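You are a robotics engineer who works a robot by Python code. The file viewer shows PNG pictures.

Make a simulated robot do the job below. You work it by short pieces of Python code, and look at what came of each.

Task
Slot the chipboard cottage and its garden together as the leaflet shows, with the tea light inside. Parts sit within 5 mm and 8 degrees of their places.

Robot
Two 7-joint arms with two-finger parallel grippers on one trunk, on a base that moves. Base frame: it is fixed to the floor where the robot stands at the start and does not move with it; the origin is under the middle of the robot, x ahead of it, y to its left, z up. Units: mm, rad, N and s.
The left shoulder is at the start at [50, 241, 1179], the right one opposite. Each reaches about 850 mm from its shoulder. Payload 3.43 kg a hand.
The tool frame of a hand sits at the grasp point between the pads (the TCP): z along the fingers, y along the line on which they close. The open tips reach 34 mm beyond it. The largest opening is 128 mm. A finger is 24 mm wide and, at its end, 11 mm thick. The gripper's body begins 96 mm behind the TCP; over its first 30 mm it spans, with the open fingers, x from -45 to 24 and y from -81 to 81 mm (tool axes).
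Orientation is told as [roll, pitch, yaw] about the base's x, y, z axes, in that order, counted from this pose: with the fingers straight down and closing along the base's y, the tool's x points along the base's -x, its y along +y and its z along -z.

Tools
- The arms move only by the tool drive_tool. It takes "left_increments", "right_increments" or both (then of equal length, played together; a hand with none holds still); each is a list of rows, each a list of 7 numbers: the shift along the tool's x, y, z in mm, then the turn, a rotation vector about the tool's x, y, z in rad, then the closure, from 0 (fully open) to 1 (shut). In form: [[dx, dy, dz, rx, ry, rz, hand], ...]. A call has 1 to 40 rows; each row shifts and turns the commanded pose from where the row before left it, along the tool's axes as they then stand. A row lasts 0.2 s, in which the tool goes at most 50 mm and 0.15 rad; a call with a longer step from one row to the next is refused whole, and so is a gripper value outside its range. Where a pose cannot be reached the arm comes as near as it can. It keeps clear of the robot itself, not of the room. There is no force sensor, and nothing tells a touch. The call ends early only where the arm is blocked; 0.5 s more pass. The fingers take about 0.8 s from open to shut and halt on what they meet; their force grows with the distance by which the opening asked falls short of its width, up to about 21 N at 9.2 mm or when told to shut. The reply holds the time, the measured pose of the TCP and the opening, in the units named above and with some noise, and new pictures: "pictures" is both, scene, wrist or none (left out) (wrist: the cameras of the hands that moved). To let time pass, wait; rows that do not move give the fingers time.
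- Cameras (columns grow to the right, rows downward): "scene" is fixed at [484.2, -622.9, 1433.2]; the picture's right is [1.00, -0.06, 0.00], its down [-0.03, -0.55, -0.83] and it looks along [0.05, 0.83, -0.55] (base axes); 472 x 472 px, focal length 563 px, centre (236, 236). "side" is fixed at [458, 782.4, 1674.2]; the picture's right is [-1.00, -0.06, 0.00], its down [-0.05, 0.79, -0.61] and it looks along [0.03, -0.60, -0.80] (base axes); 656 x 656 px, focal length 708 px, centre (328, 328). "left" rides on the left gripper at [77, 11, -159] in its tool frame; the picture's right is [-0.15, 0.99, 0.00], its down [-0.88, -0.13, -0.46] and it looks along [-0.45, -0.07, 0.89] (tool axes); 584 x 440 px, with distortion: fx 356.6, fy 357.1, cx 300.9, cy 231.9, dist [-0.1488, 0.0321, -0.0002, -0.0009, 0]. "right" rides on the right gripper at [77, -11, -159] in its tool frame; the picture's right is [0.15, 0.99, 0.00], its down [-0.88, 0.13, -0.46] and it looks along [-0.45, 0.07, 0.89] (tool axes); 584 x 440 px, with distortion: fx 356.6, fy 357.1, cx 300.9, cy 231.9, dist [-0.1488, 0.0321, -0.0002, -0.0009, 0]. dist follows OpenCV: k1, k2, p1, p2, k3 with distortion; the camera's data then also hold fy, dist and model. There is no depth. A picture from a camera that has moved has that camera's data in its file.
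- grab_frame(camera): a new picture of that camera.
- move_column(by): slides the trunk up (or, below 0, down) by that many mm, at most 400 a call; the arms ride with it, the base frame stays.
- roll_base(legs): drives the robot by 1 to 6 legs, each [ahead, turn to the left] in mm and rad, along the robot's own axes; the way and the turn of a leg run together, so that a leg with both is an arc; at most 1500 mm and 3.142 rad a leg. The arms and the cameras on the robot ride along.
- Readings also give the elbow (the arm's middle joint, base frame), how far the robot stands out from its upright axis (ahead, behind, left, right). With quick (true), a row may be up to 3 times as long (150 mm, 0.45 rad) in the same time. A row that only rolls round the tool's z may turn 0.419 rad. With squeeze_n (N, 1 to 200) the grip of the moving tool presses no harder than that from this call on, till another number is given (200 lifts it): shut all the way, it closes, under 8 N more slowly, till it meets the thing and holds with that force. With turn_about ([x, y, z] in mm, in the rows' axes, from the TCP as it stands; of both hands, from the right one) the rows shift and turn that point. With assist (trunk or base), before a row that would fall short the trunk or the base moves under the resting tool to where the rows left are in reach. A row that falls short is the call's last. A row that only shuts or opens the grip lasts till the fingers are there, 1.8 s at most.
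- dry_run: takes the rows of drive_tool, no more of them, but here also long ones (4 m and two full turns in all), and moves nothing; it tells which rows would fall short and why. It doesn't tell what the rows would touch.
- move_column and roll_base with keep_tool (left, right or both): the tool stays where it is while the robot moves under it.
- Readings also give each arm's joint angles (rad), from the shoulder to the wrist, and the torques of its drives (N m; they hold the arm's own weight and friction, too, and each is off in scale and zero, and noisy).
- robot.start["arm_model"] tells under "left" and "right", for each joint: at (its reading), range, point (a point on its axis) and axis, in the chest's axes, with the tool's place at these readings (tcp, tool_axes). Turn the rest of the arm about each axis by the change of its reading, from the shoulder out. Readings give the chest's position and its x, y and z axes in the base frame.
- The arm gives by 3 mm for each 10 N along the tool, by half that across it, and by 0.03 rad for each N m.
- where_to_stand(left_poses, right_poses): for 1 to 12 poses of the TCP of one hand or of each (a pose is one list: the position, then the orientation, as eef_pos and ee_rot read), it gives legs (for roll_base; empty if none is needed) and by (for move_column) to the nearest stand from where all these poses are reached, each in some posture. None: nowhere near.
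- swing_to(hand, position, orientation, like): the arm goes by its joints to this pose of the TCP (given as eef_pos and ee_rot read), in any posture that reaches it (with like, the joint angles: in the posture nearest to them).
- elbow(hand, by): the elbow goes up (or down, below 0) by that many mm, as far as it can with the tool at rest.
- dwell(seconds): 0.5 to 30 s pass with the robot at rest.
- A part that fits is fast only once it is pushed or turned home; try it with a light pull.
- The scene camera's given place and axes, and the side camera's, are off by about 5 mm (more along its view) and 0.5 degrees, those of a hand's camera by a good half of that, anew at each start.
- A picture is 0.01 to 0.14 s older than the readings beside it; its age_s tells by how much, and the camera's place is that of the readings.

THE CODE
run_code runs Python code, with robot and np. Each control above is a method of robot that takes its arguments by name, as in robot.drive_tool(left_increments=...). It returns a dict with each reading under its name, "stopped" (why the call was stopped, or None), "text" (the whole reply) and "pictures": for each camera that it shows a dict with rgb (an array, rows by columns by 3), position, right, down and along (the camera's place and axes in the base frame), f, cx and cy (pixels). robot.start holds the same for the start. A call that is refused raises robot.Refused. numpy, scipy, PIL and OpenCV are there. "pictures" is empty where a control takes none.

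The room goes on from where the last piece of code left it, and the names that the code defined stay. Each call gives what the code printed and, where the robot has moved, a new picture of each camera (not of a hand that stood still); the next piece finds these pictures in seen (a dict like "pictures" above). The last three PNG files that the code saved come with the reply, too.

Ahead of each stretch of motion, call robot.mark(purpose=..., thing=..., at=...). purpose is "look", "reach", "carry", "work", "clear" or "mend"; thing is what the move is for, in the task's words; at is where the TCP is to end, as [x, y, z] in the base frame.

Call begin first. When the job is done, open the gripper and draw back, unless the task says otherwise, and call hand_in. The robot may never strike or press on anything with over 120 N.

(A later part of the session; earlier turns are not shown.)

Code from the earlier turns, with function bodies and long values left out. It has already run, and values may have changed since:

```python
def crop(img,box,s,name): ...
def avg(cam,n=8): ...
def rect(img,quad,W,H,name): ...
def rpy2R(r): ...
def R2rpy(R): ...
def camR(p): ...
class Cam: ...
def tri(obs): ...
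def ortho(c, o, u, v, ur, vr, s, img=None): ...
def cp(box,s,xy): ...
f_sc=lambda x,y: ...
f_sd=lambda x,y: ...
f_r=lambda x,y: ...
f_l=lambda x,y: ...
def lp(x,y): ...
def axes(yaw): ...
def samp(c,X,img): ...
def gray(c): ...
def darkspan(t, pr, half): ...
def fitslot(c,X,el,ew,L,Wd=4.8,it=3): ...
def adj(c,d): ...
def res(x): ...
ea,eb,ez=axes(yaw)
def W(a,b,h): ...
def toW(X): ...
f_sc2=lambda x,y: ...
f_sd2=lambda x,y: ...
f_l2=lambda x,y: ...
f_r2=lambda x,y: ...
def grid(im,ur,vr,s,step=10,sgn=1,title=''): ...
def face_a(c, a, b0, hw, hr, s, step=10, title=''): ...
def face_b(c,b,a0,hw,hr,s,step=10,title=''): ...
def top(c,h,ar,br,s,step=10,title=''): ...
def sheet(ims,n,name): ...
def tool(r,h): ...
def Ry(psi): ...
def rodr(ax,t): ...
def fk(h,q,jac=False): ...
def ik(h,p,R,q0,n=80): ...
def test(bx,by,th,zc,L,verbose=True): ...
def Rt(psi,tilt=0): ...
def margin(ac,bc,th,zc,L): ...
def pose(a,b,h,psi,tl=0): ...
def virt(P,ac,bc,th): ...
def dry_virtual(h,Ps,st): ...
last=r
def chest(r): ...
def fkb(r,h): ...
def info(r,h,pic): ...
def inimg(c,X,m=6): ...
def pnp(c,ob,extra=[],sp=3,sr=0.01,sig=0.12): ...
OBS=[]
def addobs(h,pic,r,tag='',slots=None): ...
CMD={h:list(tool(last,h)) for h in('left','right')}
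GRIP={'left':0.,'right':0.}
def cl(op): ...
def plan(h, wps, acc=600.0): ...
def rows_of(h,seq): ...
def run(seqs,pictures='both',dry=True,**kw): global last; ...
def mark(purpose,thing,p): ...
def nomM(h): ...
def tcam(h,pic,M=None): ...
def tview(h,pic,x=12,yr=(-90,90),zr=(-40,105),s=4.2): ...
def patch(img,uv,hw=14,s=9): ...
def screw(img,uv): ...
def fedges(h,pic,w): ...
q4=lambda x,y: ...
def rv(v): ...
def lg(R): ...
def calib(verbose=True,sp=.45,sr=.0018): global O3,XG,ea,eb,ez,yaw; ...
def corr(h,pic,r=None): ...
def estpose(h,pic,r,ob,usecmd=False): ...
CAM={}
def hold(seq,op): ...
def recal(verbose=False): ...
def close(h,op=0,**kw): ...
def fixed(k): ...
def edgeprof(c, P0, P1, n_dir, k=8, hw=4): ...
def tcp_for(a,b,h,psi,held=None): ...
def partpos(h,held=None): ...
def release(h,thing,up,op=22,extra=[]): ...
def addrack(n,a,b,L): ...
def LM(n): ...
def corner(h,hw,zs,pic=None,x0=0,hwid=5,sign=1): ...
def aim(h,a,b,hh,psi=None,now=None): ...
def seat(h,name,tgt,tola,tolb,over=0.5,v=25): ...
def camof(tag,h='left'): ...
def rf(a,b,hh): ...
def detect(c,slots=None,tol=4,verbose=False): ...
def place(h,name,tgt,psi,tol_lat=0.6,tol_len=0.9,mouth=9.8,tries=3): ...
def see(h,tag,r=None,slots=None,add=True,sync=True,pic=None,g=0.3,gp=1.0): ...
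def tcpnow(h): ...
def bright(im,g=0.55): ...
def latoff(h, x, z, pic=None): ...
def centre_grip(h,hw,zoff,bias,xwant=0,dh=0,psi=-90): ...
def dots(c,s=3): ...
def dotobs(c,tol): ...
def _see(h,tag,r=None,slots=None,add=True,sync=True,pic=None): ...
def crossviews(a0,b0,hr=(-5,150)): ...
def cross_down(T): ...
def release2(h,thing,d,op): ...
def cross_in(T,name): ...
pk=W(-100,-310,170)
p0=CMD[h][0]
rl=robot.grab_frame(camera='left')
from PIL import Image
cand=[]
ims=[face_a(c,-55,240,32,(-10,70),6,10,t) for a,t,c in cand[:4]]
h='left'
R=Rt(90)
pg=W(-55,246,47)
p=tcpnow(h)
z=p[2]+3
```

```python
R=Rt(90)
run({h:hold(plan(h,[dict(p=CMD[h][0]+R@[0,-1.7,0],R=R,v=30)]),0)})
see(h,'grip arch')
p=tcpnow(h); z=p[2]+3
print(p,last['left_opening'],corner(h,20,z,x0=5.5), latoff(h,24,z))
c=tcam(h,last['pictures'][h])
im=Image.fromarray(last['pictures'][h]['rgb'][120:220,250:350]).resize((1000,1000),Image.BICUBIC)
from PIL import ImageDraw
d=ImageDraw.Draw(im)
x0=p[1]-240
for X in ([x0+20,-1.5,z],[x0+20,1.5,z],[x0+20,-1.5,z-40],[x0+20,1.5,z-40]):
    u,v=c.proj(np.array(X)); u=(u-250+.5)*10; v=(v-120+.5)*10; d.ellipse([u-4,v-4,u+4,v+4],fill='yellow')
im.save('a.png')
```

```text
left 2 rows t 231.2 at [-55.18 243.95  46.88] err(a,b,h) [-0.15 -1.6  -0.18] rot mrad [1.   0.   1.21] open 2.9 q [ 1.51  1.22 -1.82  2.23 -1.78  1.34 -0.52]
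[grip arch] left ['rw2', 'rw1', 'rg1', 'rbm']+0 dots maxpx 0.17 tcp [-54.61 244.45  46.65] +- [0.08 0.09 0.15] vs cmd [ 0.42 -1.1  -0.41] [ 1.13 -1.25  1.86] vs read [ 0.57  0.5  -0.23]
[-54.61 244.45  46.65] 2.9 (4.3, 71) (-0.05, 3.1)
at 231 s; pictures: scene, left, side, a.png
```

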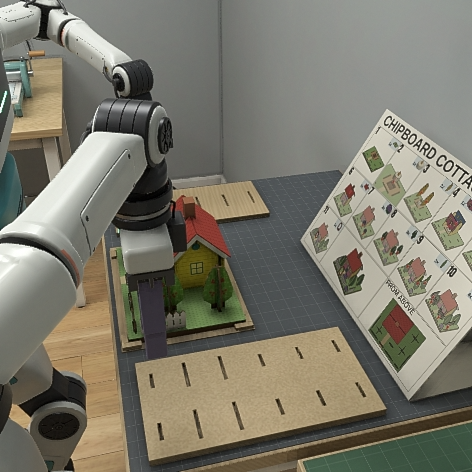

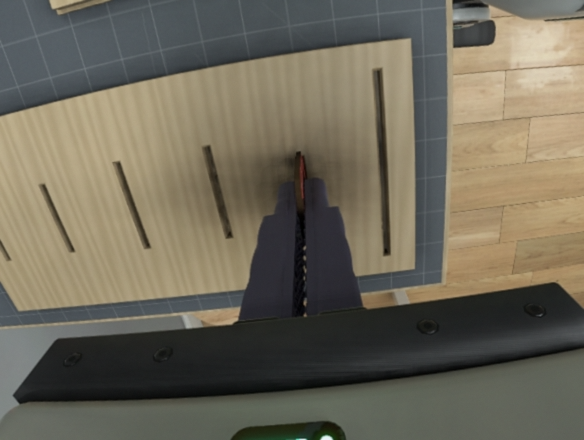

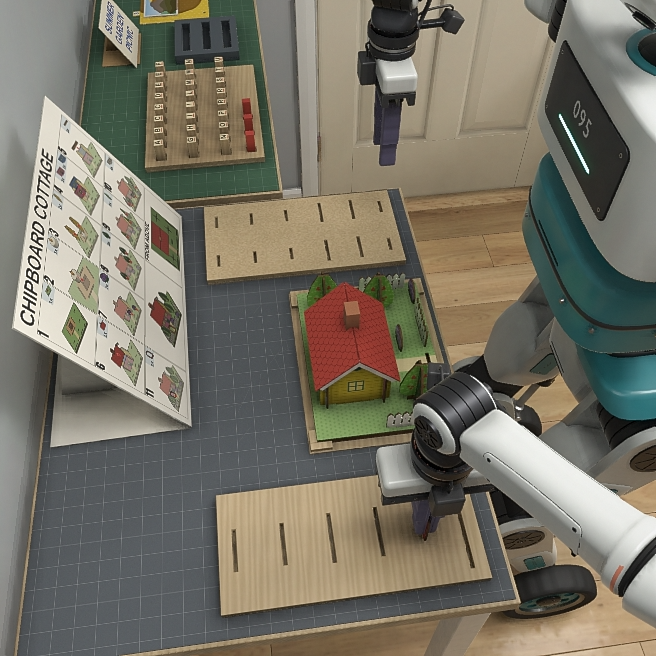

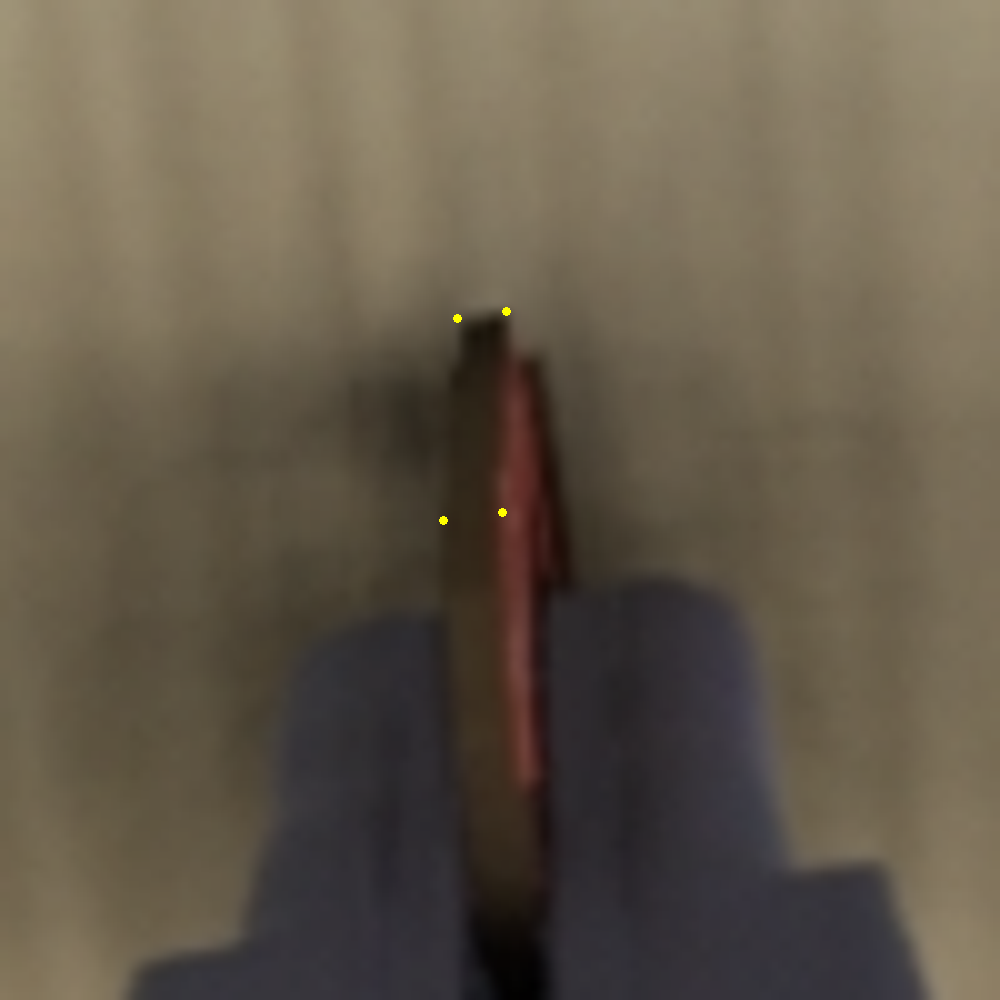

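```python
HELD=np.array([4.35,0.1,p[2]+3])
R=Rt(90)
mark('carry','arch',tcp_for(-118,0,0,90))
p0=CMD[h][0]
run({h:plan(h,[dict(p=p0+55*ez,R=CMD[h][1],r=30,v=150),dict(p=tcp_for(-134,135,54,90),R=R,r=45),dict(p=tcp_for(-128,0,54,90),r=24),dict(p=tcp_for(-122,0,17,90),v=110)])})
see(h,'hover arch')
print(partpos(h), corner(h,20,HELD[2],x0=HELD[0]), latoff(h,18.5+HELD[0],HELD[2]))
```

```text
left 11 rows t 233.8 at [-121.35    3.69   66.28] err(a,b,h) [ 0.55 -0.66 -0.37] rot mrad [1.   0.   1.21] open 2.9 q [ 1.52  0.37 -1.78  2.22 -1.74  1.42  0.32]
[hover arch] left []+40 dots maxpx 0.47 tcp [-121.89    4.89   66.47] +- [0.05 0.07 0.09] vs cmd [ 0.01  0.54 -0.18] [1.44 2.31 2.54] vs read [-0.54  1.21  0.19]
[-122.1     0.61   16.81] (6.0, 19) (-3.65, 3.5)
at 234 s; pictures: scene, left, side
```

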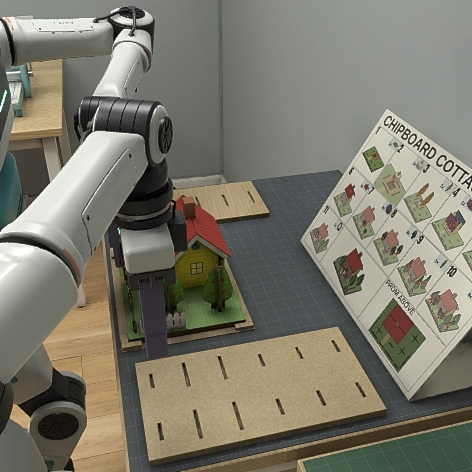

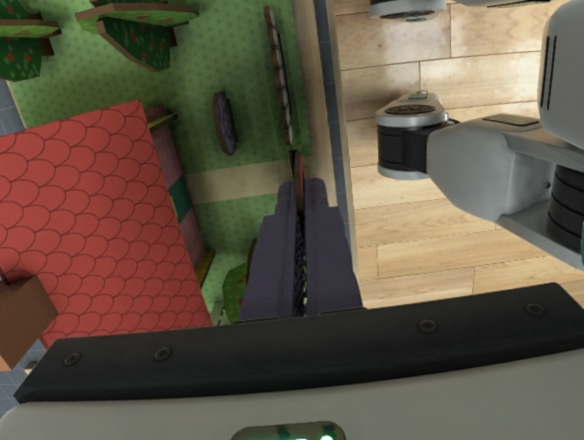

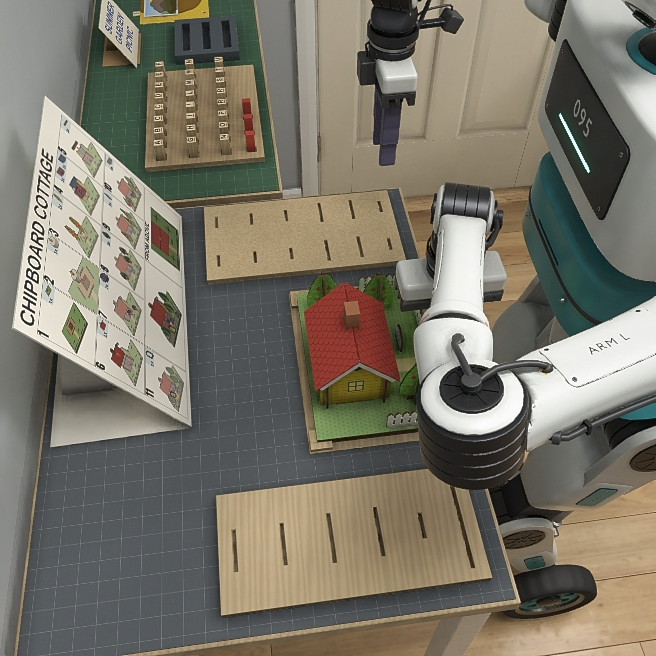

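```python
def zoomheld():
    c=tcam(h,last['pictures'][h]); z=HELD[2]; x0=HELD[0]
    rgb=np.clip((last['pictures'][h]['rgb'][120:220,250:350]/255.)**0.7*255,0,255).astype(np.uint8)
    im=Image.fromarray(rgb).resize((900,900),Image.BICUBIC); d=ImageDraw.Draw(im)
    def dot(uv,col):
        u=(uv[0]-250+.5)*9; v=(uv[1]-120+.5)*9; d.ellipse([u-3,v-3,u+3,v+3],fill=col)
    for X in ([x0+20,-1.5,z],[x0+20,1.5,z],[x0+20,-1.5,z-40],[x0+20,1.5,z-40]): dot(c.proj(np.array(X)),'yellow')
    for da in(-2.5,2.5):
        for db in(-16,-8,0): dot(CAM[h].proj(W(-118+da,db,0)),'cyan')
    return im
zoomheld().save('a.png')
```

```text
at 234 s; pictures: a.png
```

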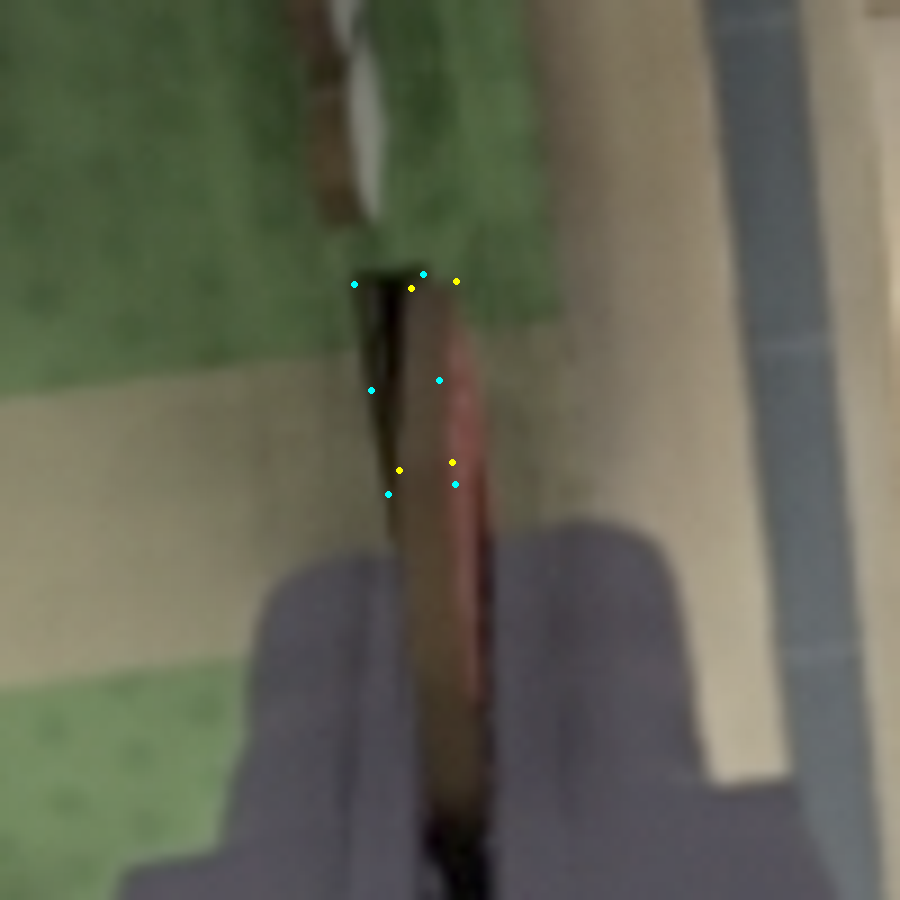

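```python
HELD[1]=0.0
ok=place(h,'arch',(-118,0),90)
print(ok, partpos(h))
zoomheld().save('a.png')
```

```text
left 2 rows t 234.4 at [-118.15    5.01   59.08] err(a,b,h) [-0.22  0.71 -0.37] rot mrad [1.   0.   1.21] open 2.9 q [ 1.51  0.37 -1.79  2.2  -1.76  1.41  0.31]
[mouth arch 0] left []+40 dots maxpx 0.51 tcp [-118.5     4.09   59.66] +- [0.05 0.06 0.1 ] vs cmd [-0.57 -0.21  0.2 ] [ 0.49 -1.29  1.98] vs read [-0.35 -0.92  0.58]
part [-118.43   -0.24   10.01]
left 3 rows t 235.4 at [-116.63    4.93   50.18] err(a,b,h) [1.86 0.84 1.03] rot mrad [-1.15 -1.61  0.62] open 2.9 q [ 1.49  0.36 -1.81  2.19 -1.79  1.4   0.31]
[in arch] left []+40 dots maxpx 0.55 tcp [-118.      4.25   49.87] +- [0.04 0.05 0.11] vs cmd [0.5  0.16 0.72] [-0.36  0.48  1.4 ] vs read [-1.36 -0.68 -0.31]
seated at [-117.99   -0.12    0.22]
True [-117.99   -0.12    0.22]
at 235 s; pictures: scene, left, side, a.png
```

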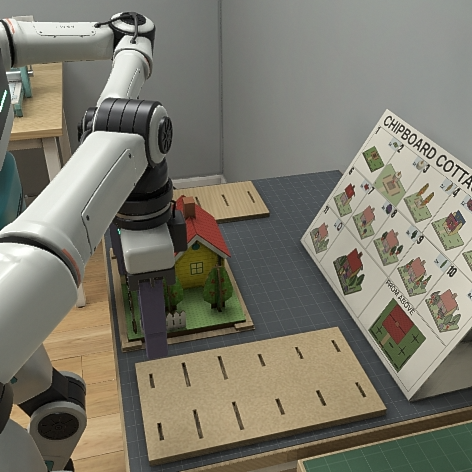

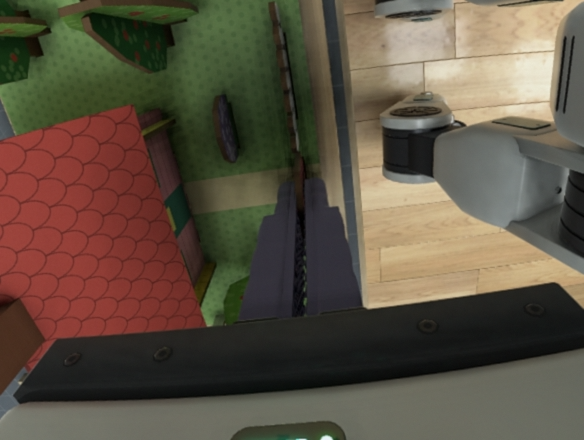

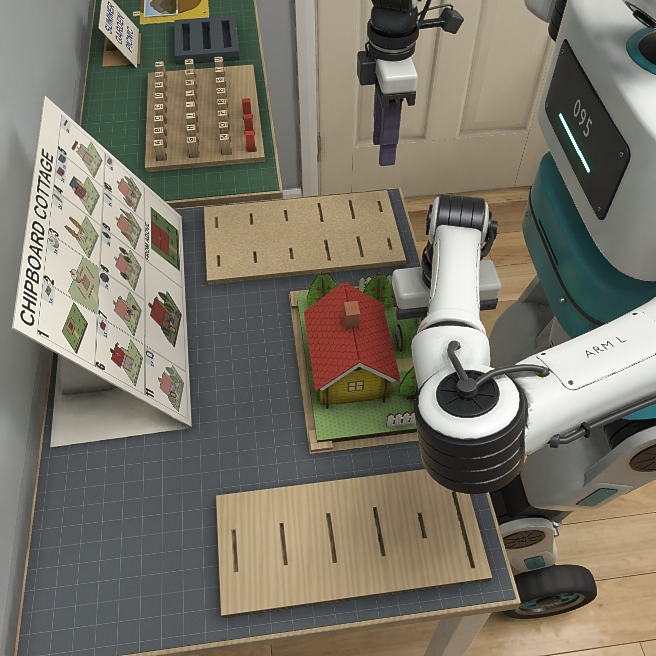

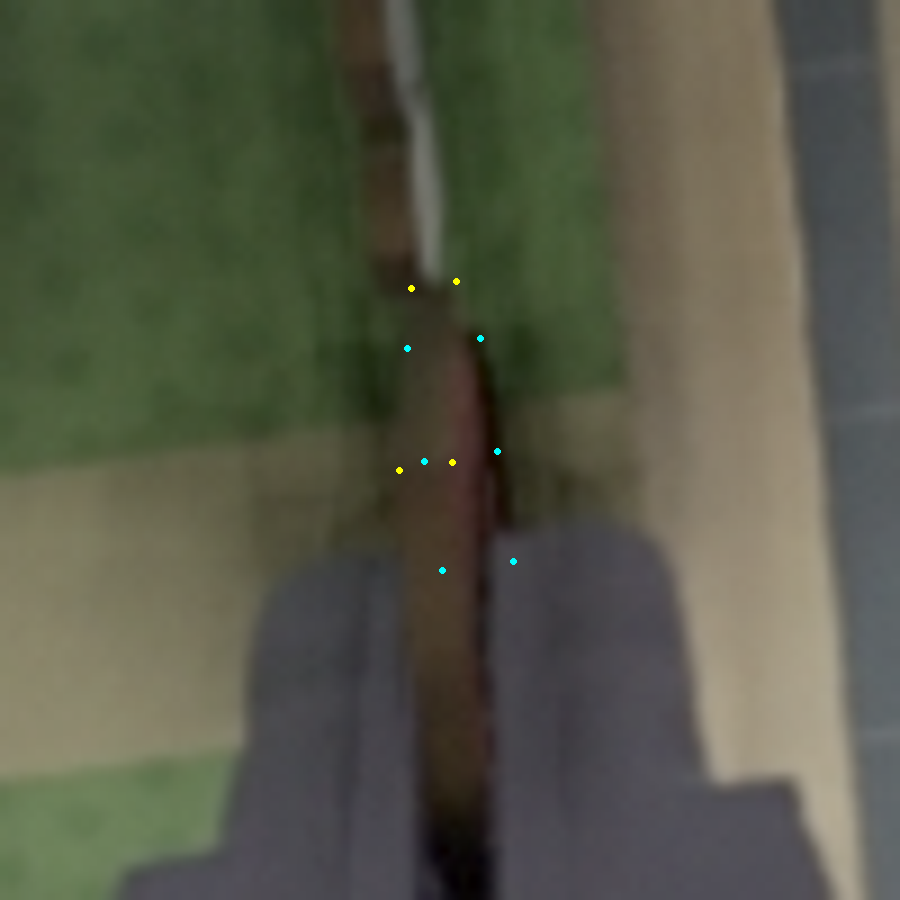

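```python
pk=W(-90,340,185)
mark('clear','arch',pk)
p0=CMD[h][0]
run({h:[(CMD[h][0],CMD[h][1],cl(13))]+plan(h,[dict(p=p0+120*ez-1*ea,op=13,r=40),dict(p=pk,R=Rt(90),op=40)])})
cs=fixed('side'); cc=fixed('scene')
rr=robot.grab_frame(camera='right')
a=Image.fromarray(cs.rgb[250:470,270:490]).resize((880,880),Image.BICUBIC)
b=Image.fromarray(cc.rgb[175:365,90:280]).resize((880,880),Image.BICUBIC)
sheet([a,b],2,'a.png')
Image.fromarray(rr['pictures']['right']['rgb'][100:360,404:584]).resize((720,1040),Image.BICUBIC).save('b.png')
```

```text
left 13 rows t 238.9 at [-87.45 340.79 184.88] err(a,b,h) [ 2.55  0.79 -0.12] rot mrad [-5.99 -5.01  3.22] open 39.8 q [ 1.64  1.6  -1.44  2.26 -1.44  1.72 -0.88]
Traceback (most recent call last):
  File "code113", line 9, in <module>
    sheet([a,b],2,'a.png')
    ~~~~~^^^^^^^^^^^^^^^^^
  File "code12", line 20, in sheet
    H=max(i.shape[0] for i in ims);Wd=max(i.shape[1] for i in ims); rows=(len(ims)+n-1)//n
  File "code12", line 20, in <genexpr>
    H=max(i.shape[0] for i in ims);Wd=max(i.shape[1] for i in ims); rows=(len(ims)+n-1)//n
          ^^^^^^^
AttributeError: 'Image' object has no attribute 'shape'. Did you mean: 'save'?
at 239 s; pictures: scene, left, side
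```

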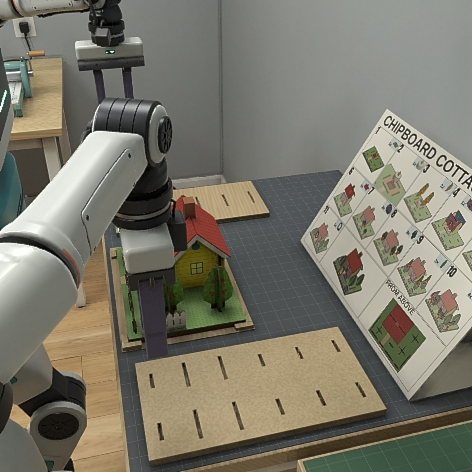

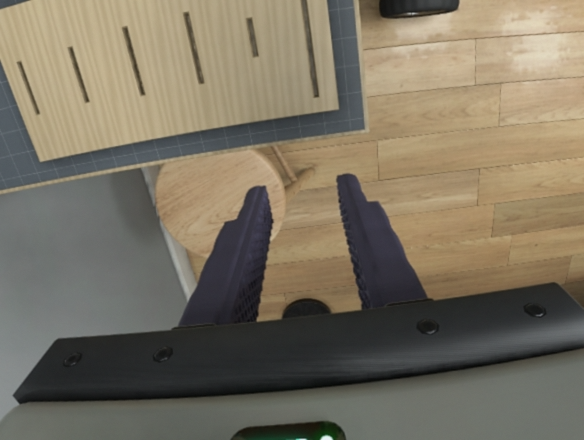

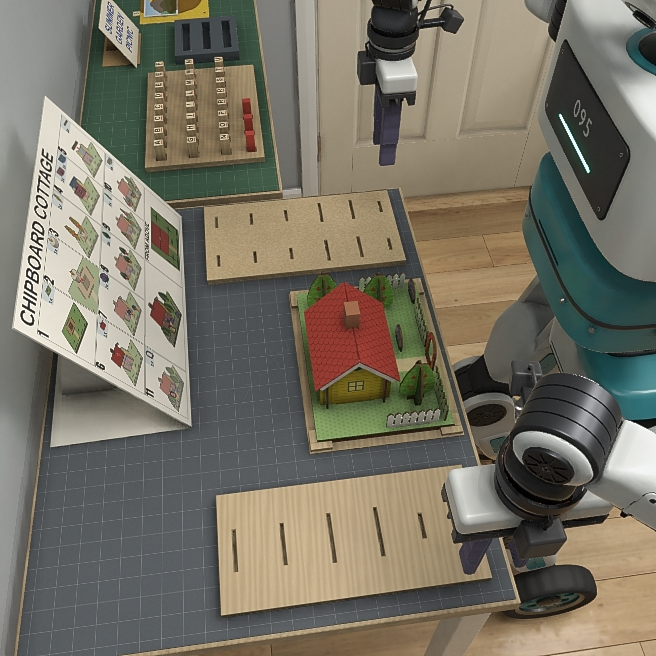

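```python
def avg(cam,n=6):
    return np.mean([robot.grab_frame(camera=cam)['pictures'][cam]['rgb'].astype(float) for _ in range(n)],0).astype(np.uint8)
cs=fixed('side'); cc=fixed('scene'); cr=CAM['right']
def outl():
    L=[]
    def rect(a,b,dirn,hw,ht):
        d=np.array([1,0]) if dirn=='a' else np.array([0,1]); c=np.array([a,b])
        L.append([(*(c-hw*d),0),(*(c-hw*d),ht),(*(c+hw*d),ht),(*(c+hw*d),0),(*(c-hw*d),0)])
    rect(-73,97,'a',36,34);rect(-73,-147,'a',36,34);rect(-118,63,'b',36,34);rect(-118,-63,'b',36,34)
    L.append([(-118,-20,0)]+[(-118,-20*np.cos(t),40+20*np.sin(t)) for t in np.linspace(0,np.pi,9)]+[(-118,20,0)])
    for a,b in((-85,57),(-57,-103),(23,-115)): L.append([(a,b,0),(a,b,84)])
    for a,b in((-81,-41),(-118,-127)): L.append([(a,b,0),(a,b,31)])
    L.append([(-56.5,-67,63),(-56.5,67,63),(0,67,121.5),(56.5,67,63),(56.5,-67,63),(0,-67,121.5),(-56.5,-67,63)]); L.append([(0,-67,121.5),(0,67,121.5)])
    return L
def over(c,rgb,box,s,draw=True):
    u0,v0,u1,v1=box
    im=Image.fromarray(rgb[v0:v1,u0:u1]).resize(((u1-u0)*s,(v1-v0)*s),Image.BICUBIC); d=ImageDraw.Draw(im)
    if draw:
        for l in outl():
            uv=c.proj(np.array([W(*q) for q in l])); d.line([((u-u0+.5)*s,(v-v0+.5)*s) for u,v in uv],fill='cyan',width=1)
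    return np.array(im)
S=avg('side'); Rr=avg('right'); Sc=avg('scene')
sheet([over(cs,S,(290,260,465,460),5,False),over(cs,S,(290,260,465,460),5)],2,'a.png')
sheet([over(cr,Rr,(414,110,584,350),4,False),over(cr,Rr,(414,110,584,350),4)],2,'b.png')
sheet([over(cc,Sc,(100,185,270,360),5,False),over(cc,Sc,(100,185,270,360),5)],2,'c.png')
```

```text
at 239 s; pictures: a.png, b.png, c.png
```

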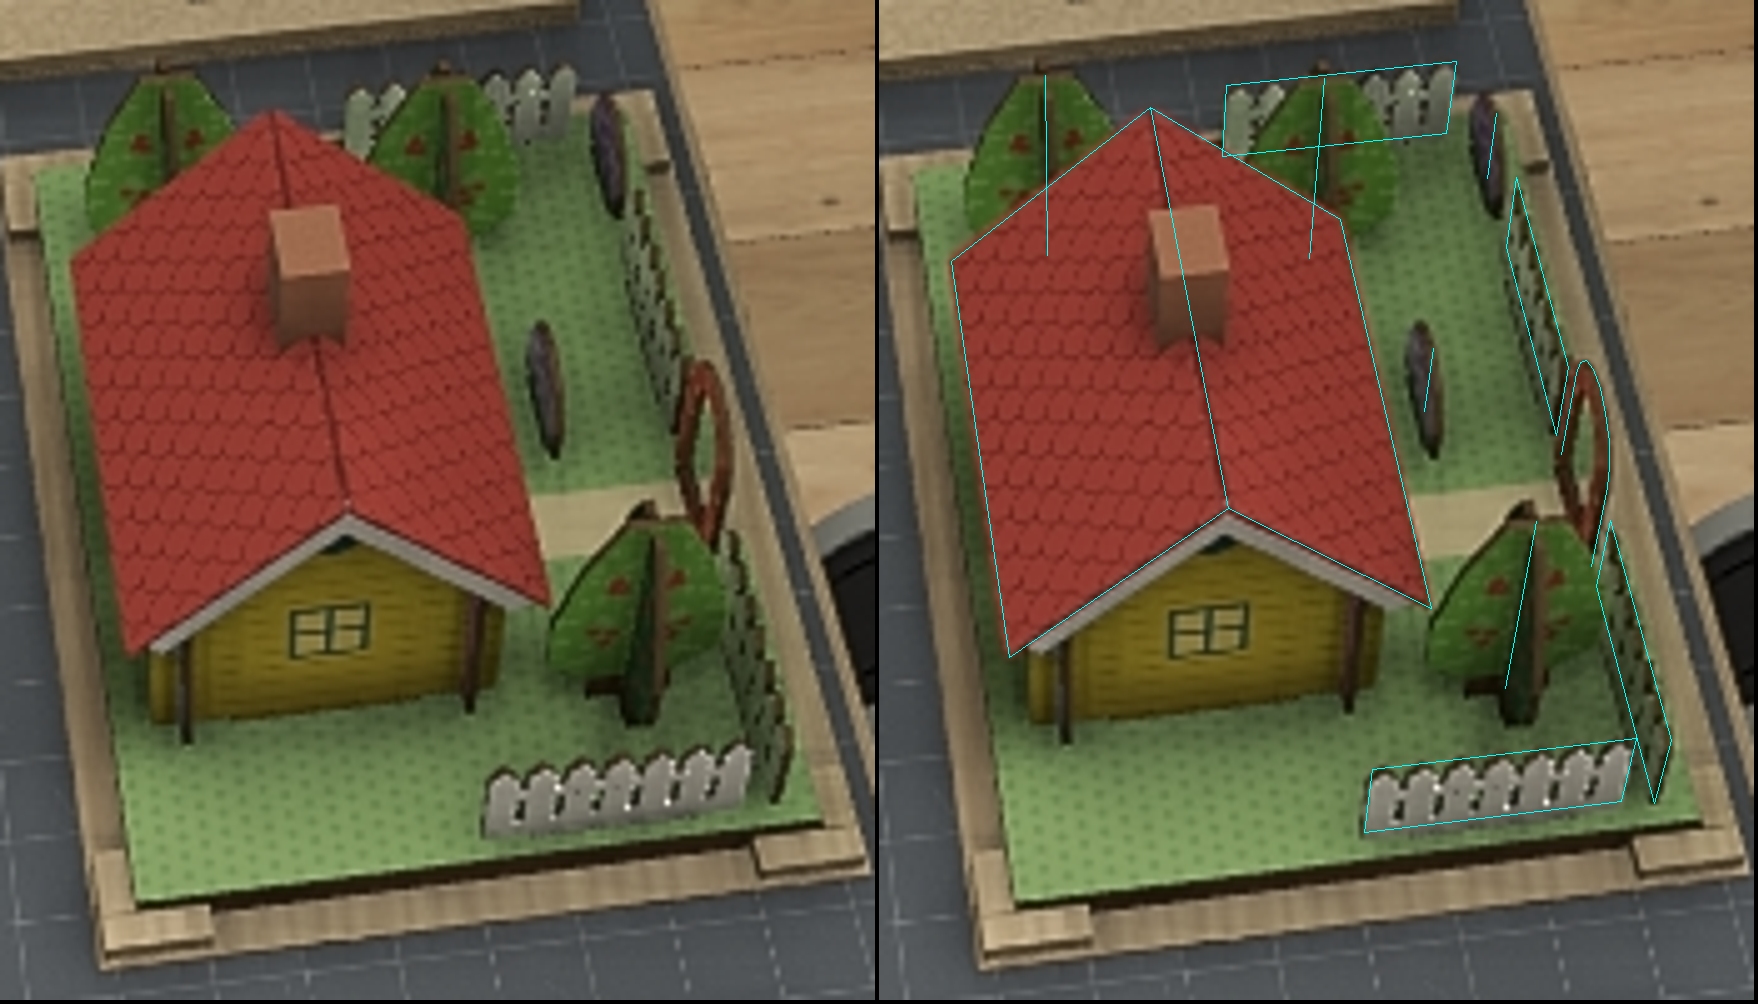

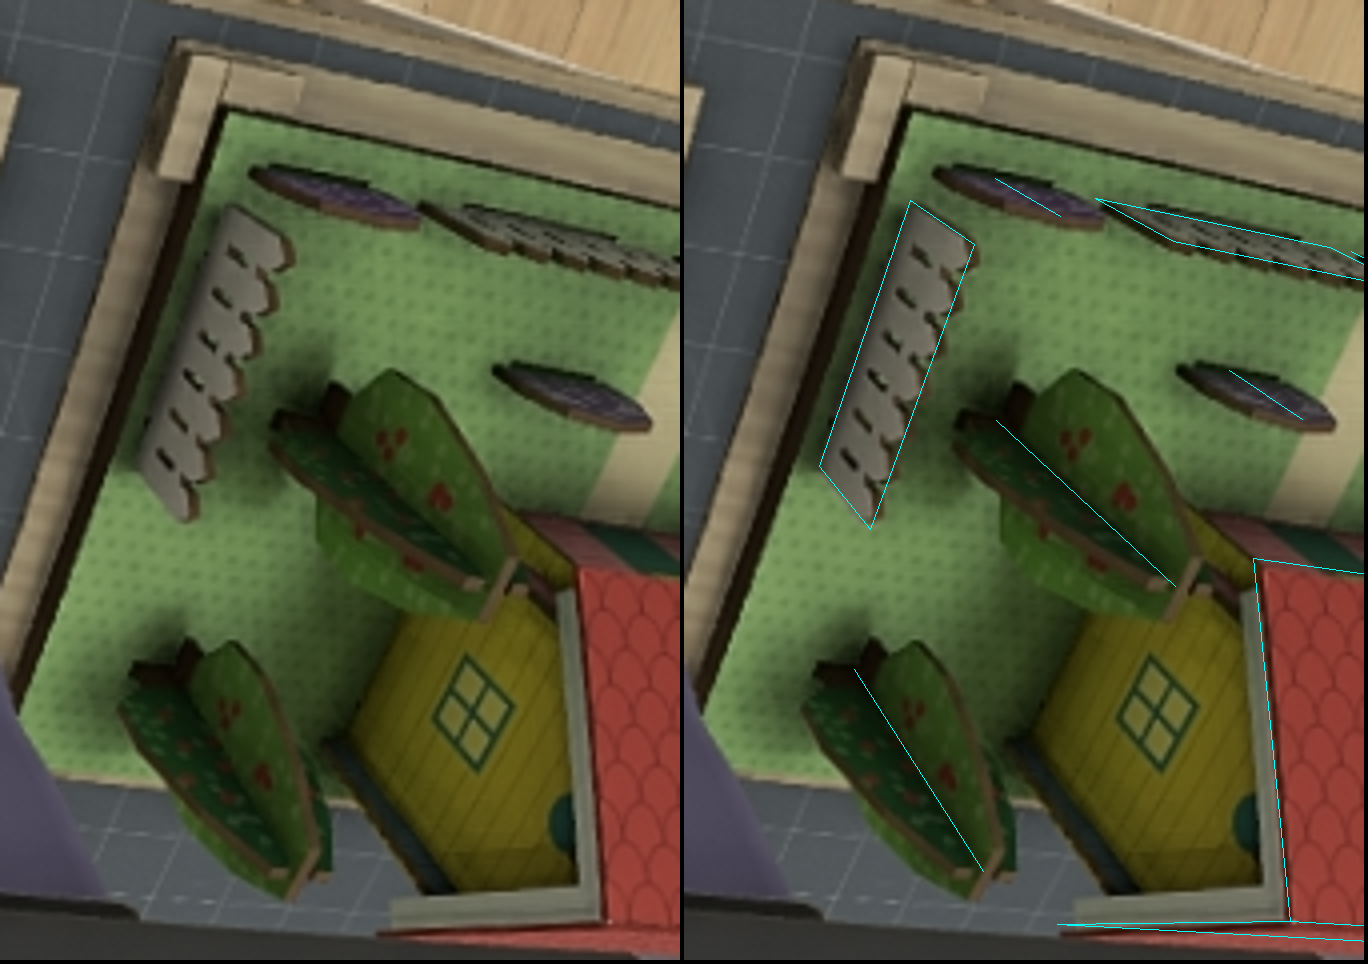

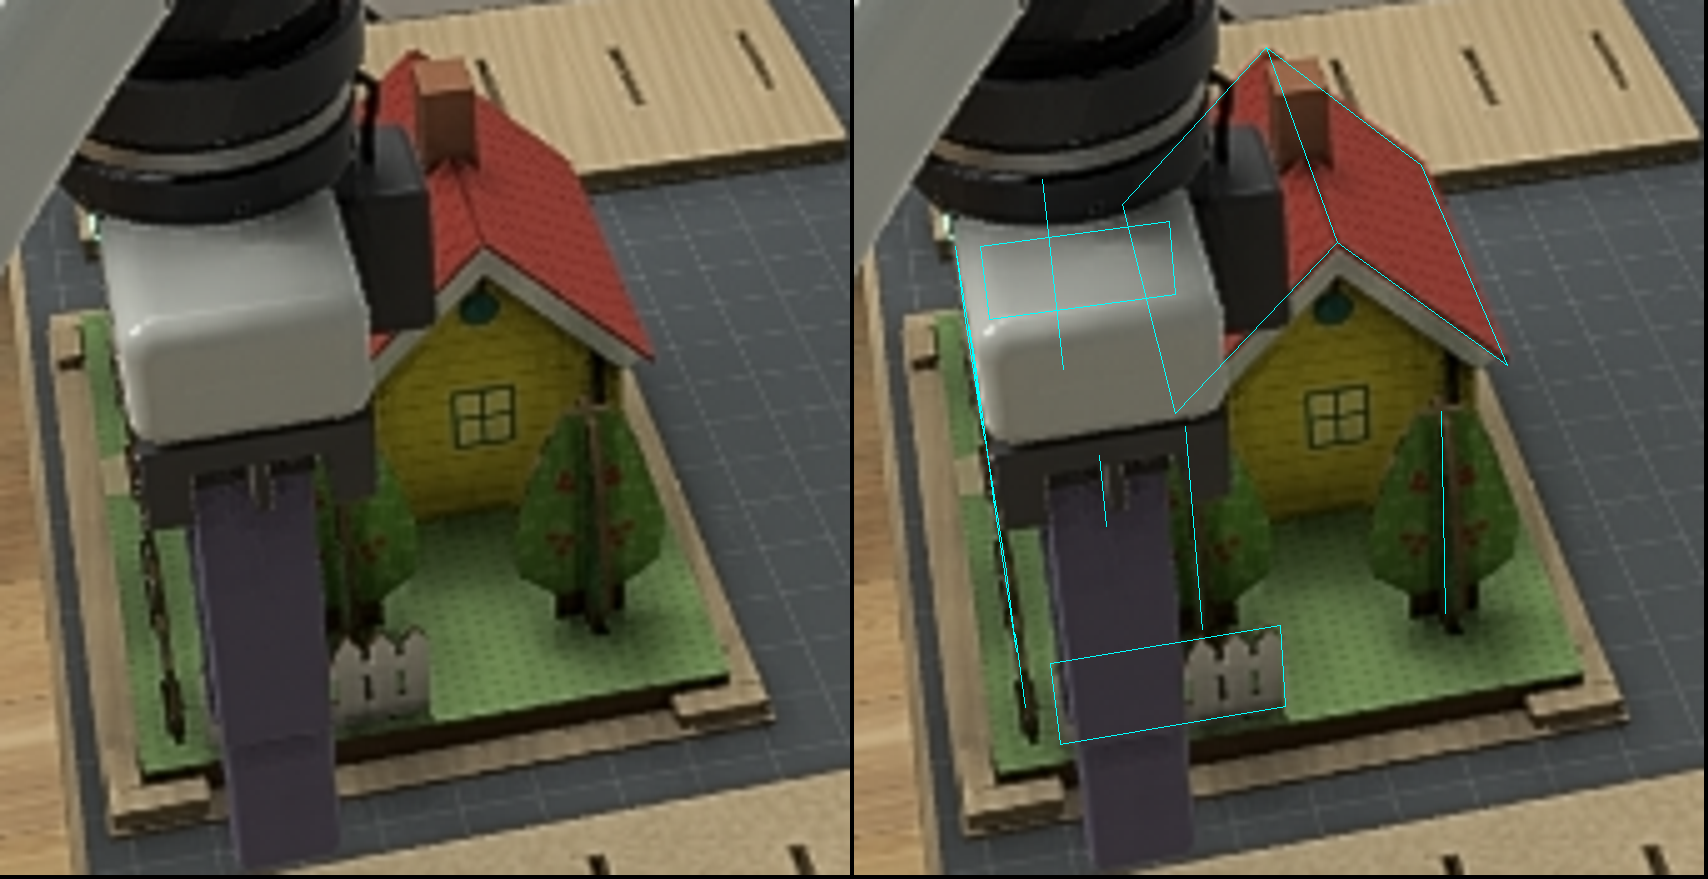

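```python
import cv2
S=avg('side',10); Sc=avg('scene',10)
src=np.float32([[45,97],[13,327],[191,425],[183,222]])
dst=np.float32([[1400,0],[0,0],[0,1000],[1400,1000]])
M=cv2.getPerspectiveTransform(src,dst)
Image.fromarray(cv2.warpPerspective(S,M,(1400,1000),flags=cv2.INTER_CUBIC)).save('a.png')
Image.fromarray(Sc[230:390,320:472]).resize((152*6,160*6),Image.BICUBIC).save('b.png')
print(last['left_opening'],last['right_opening'],last['t'])
```

```text
39.8 40.0 238.9
at 239 s; pictures: a.png, b.png
```

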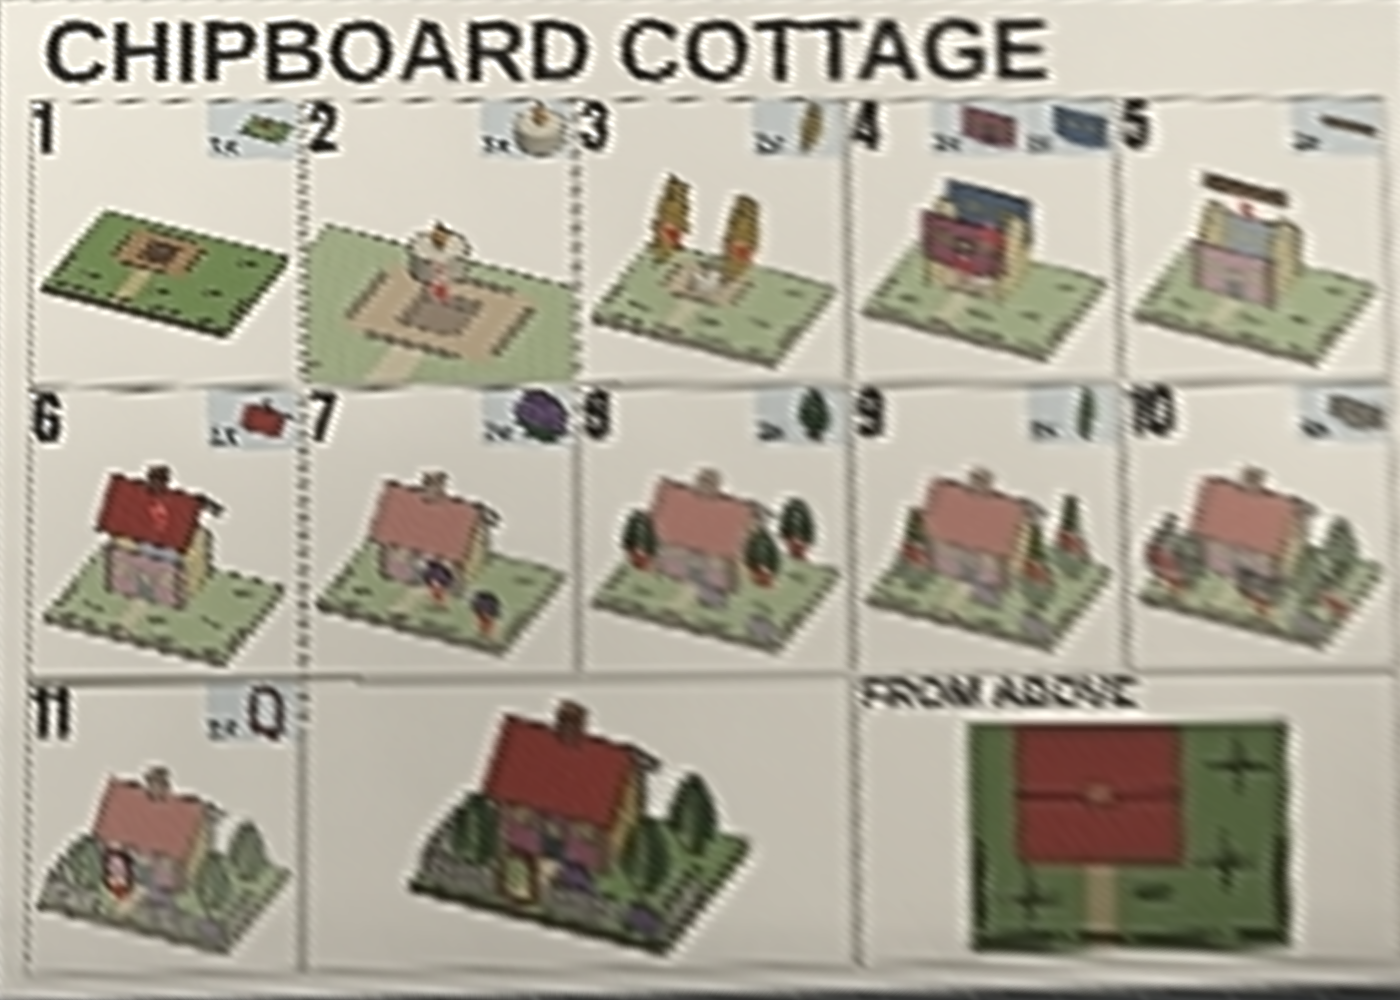

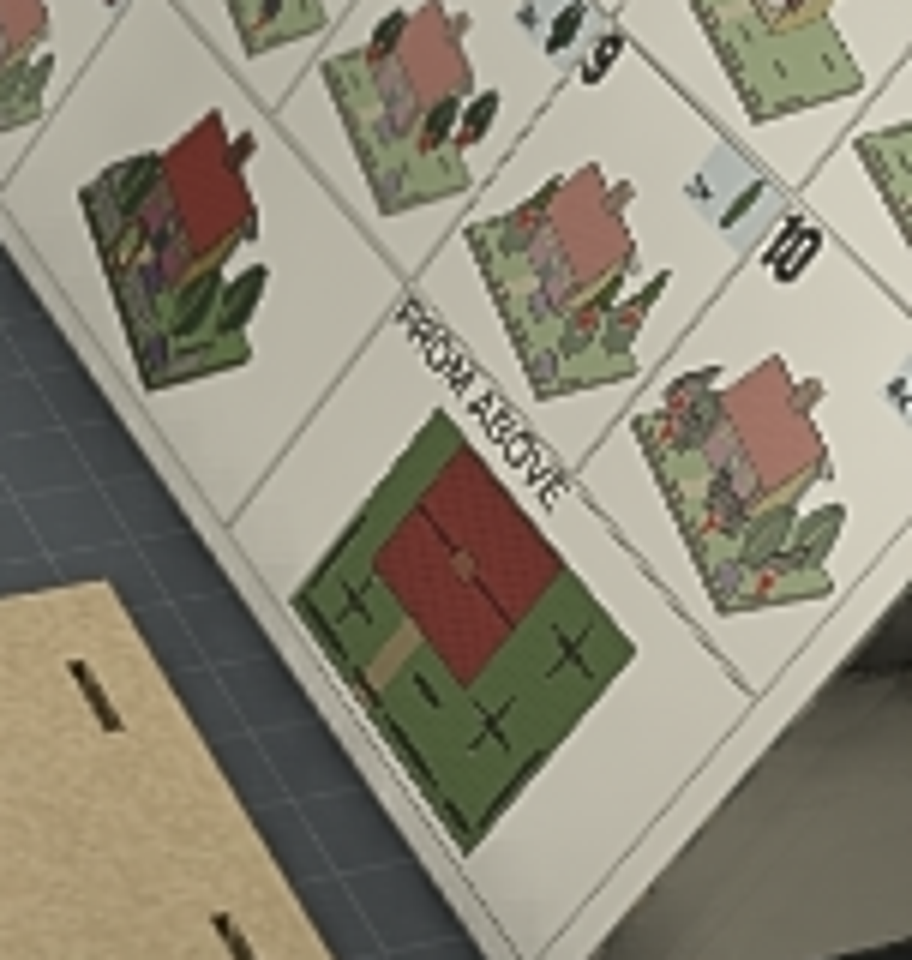

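Request:
hand_in()

```text
Handed in.
```

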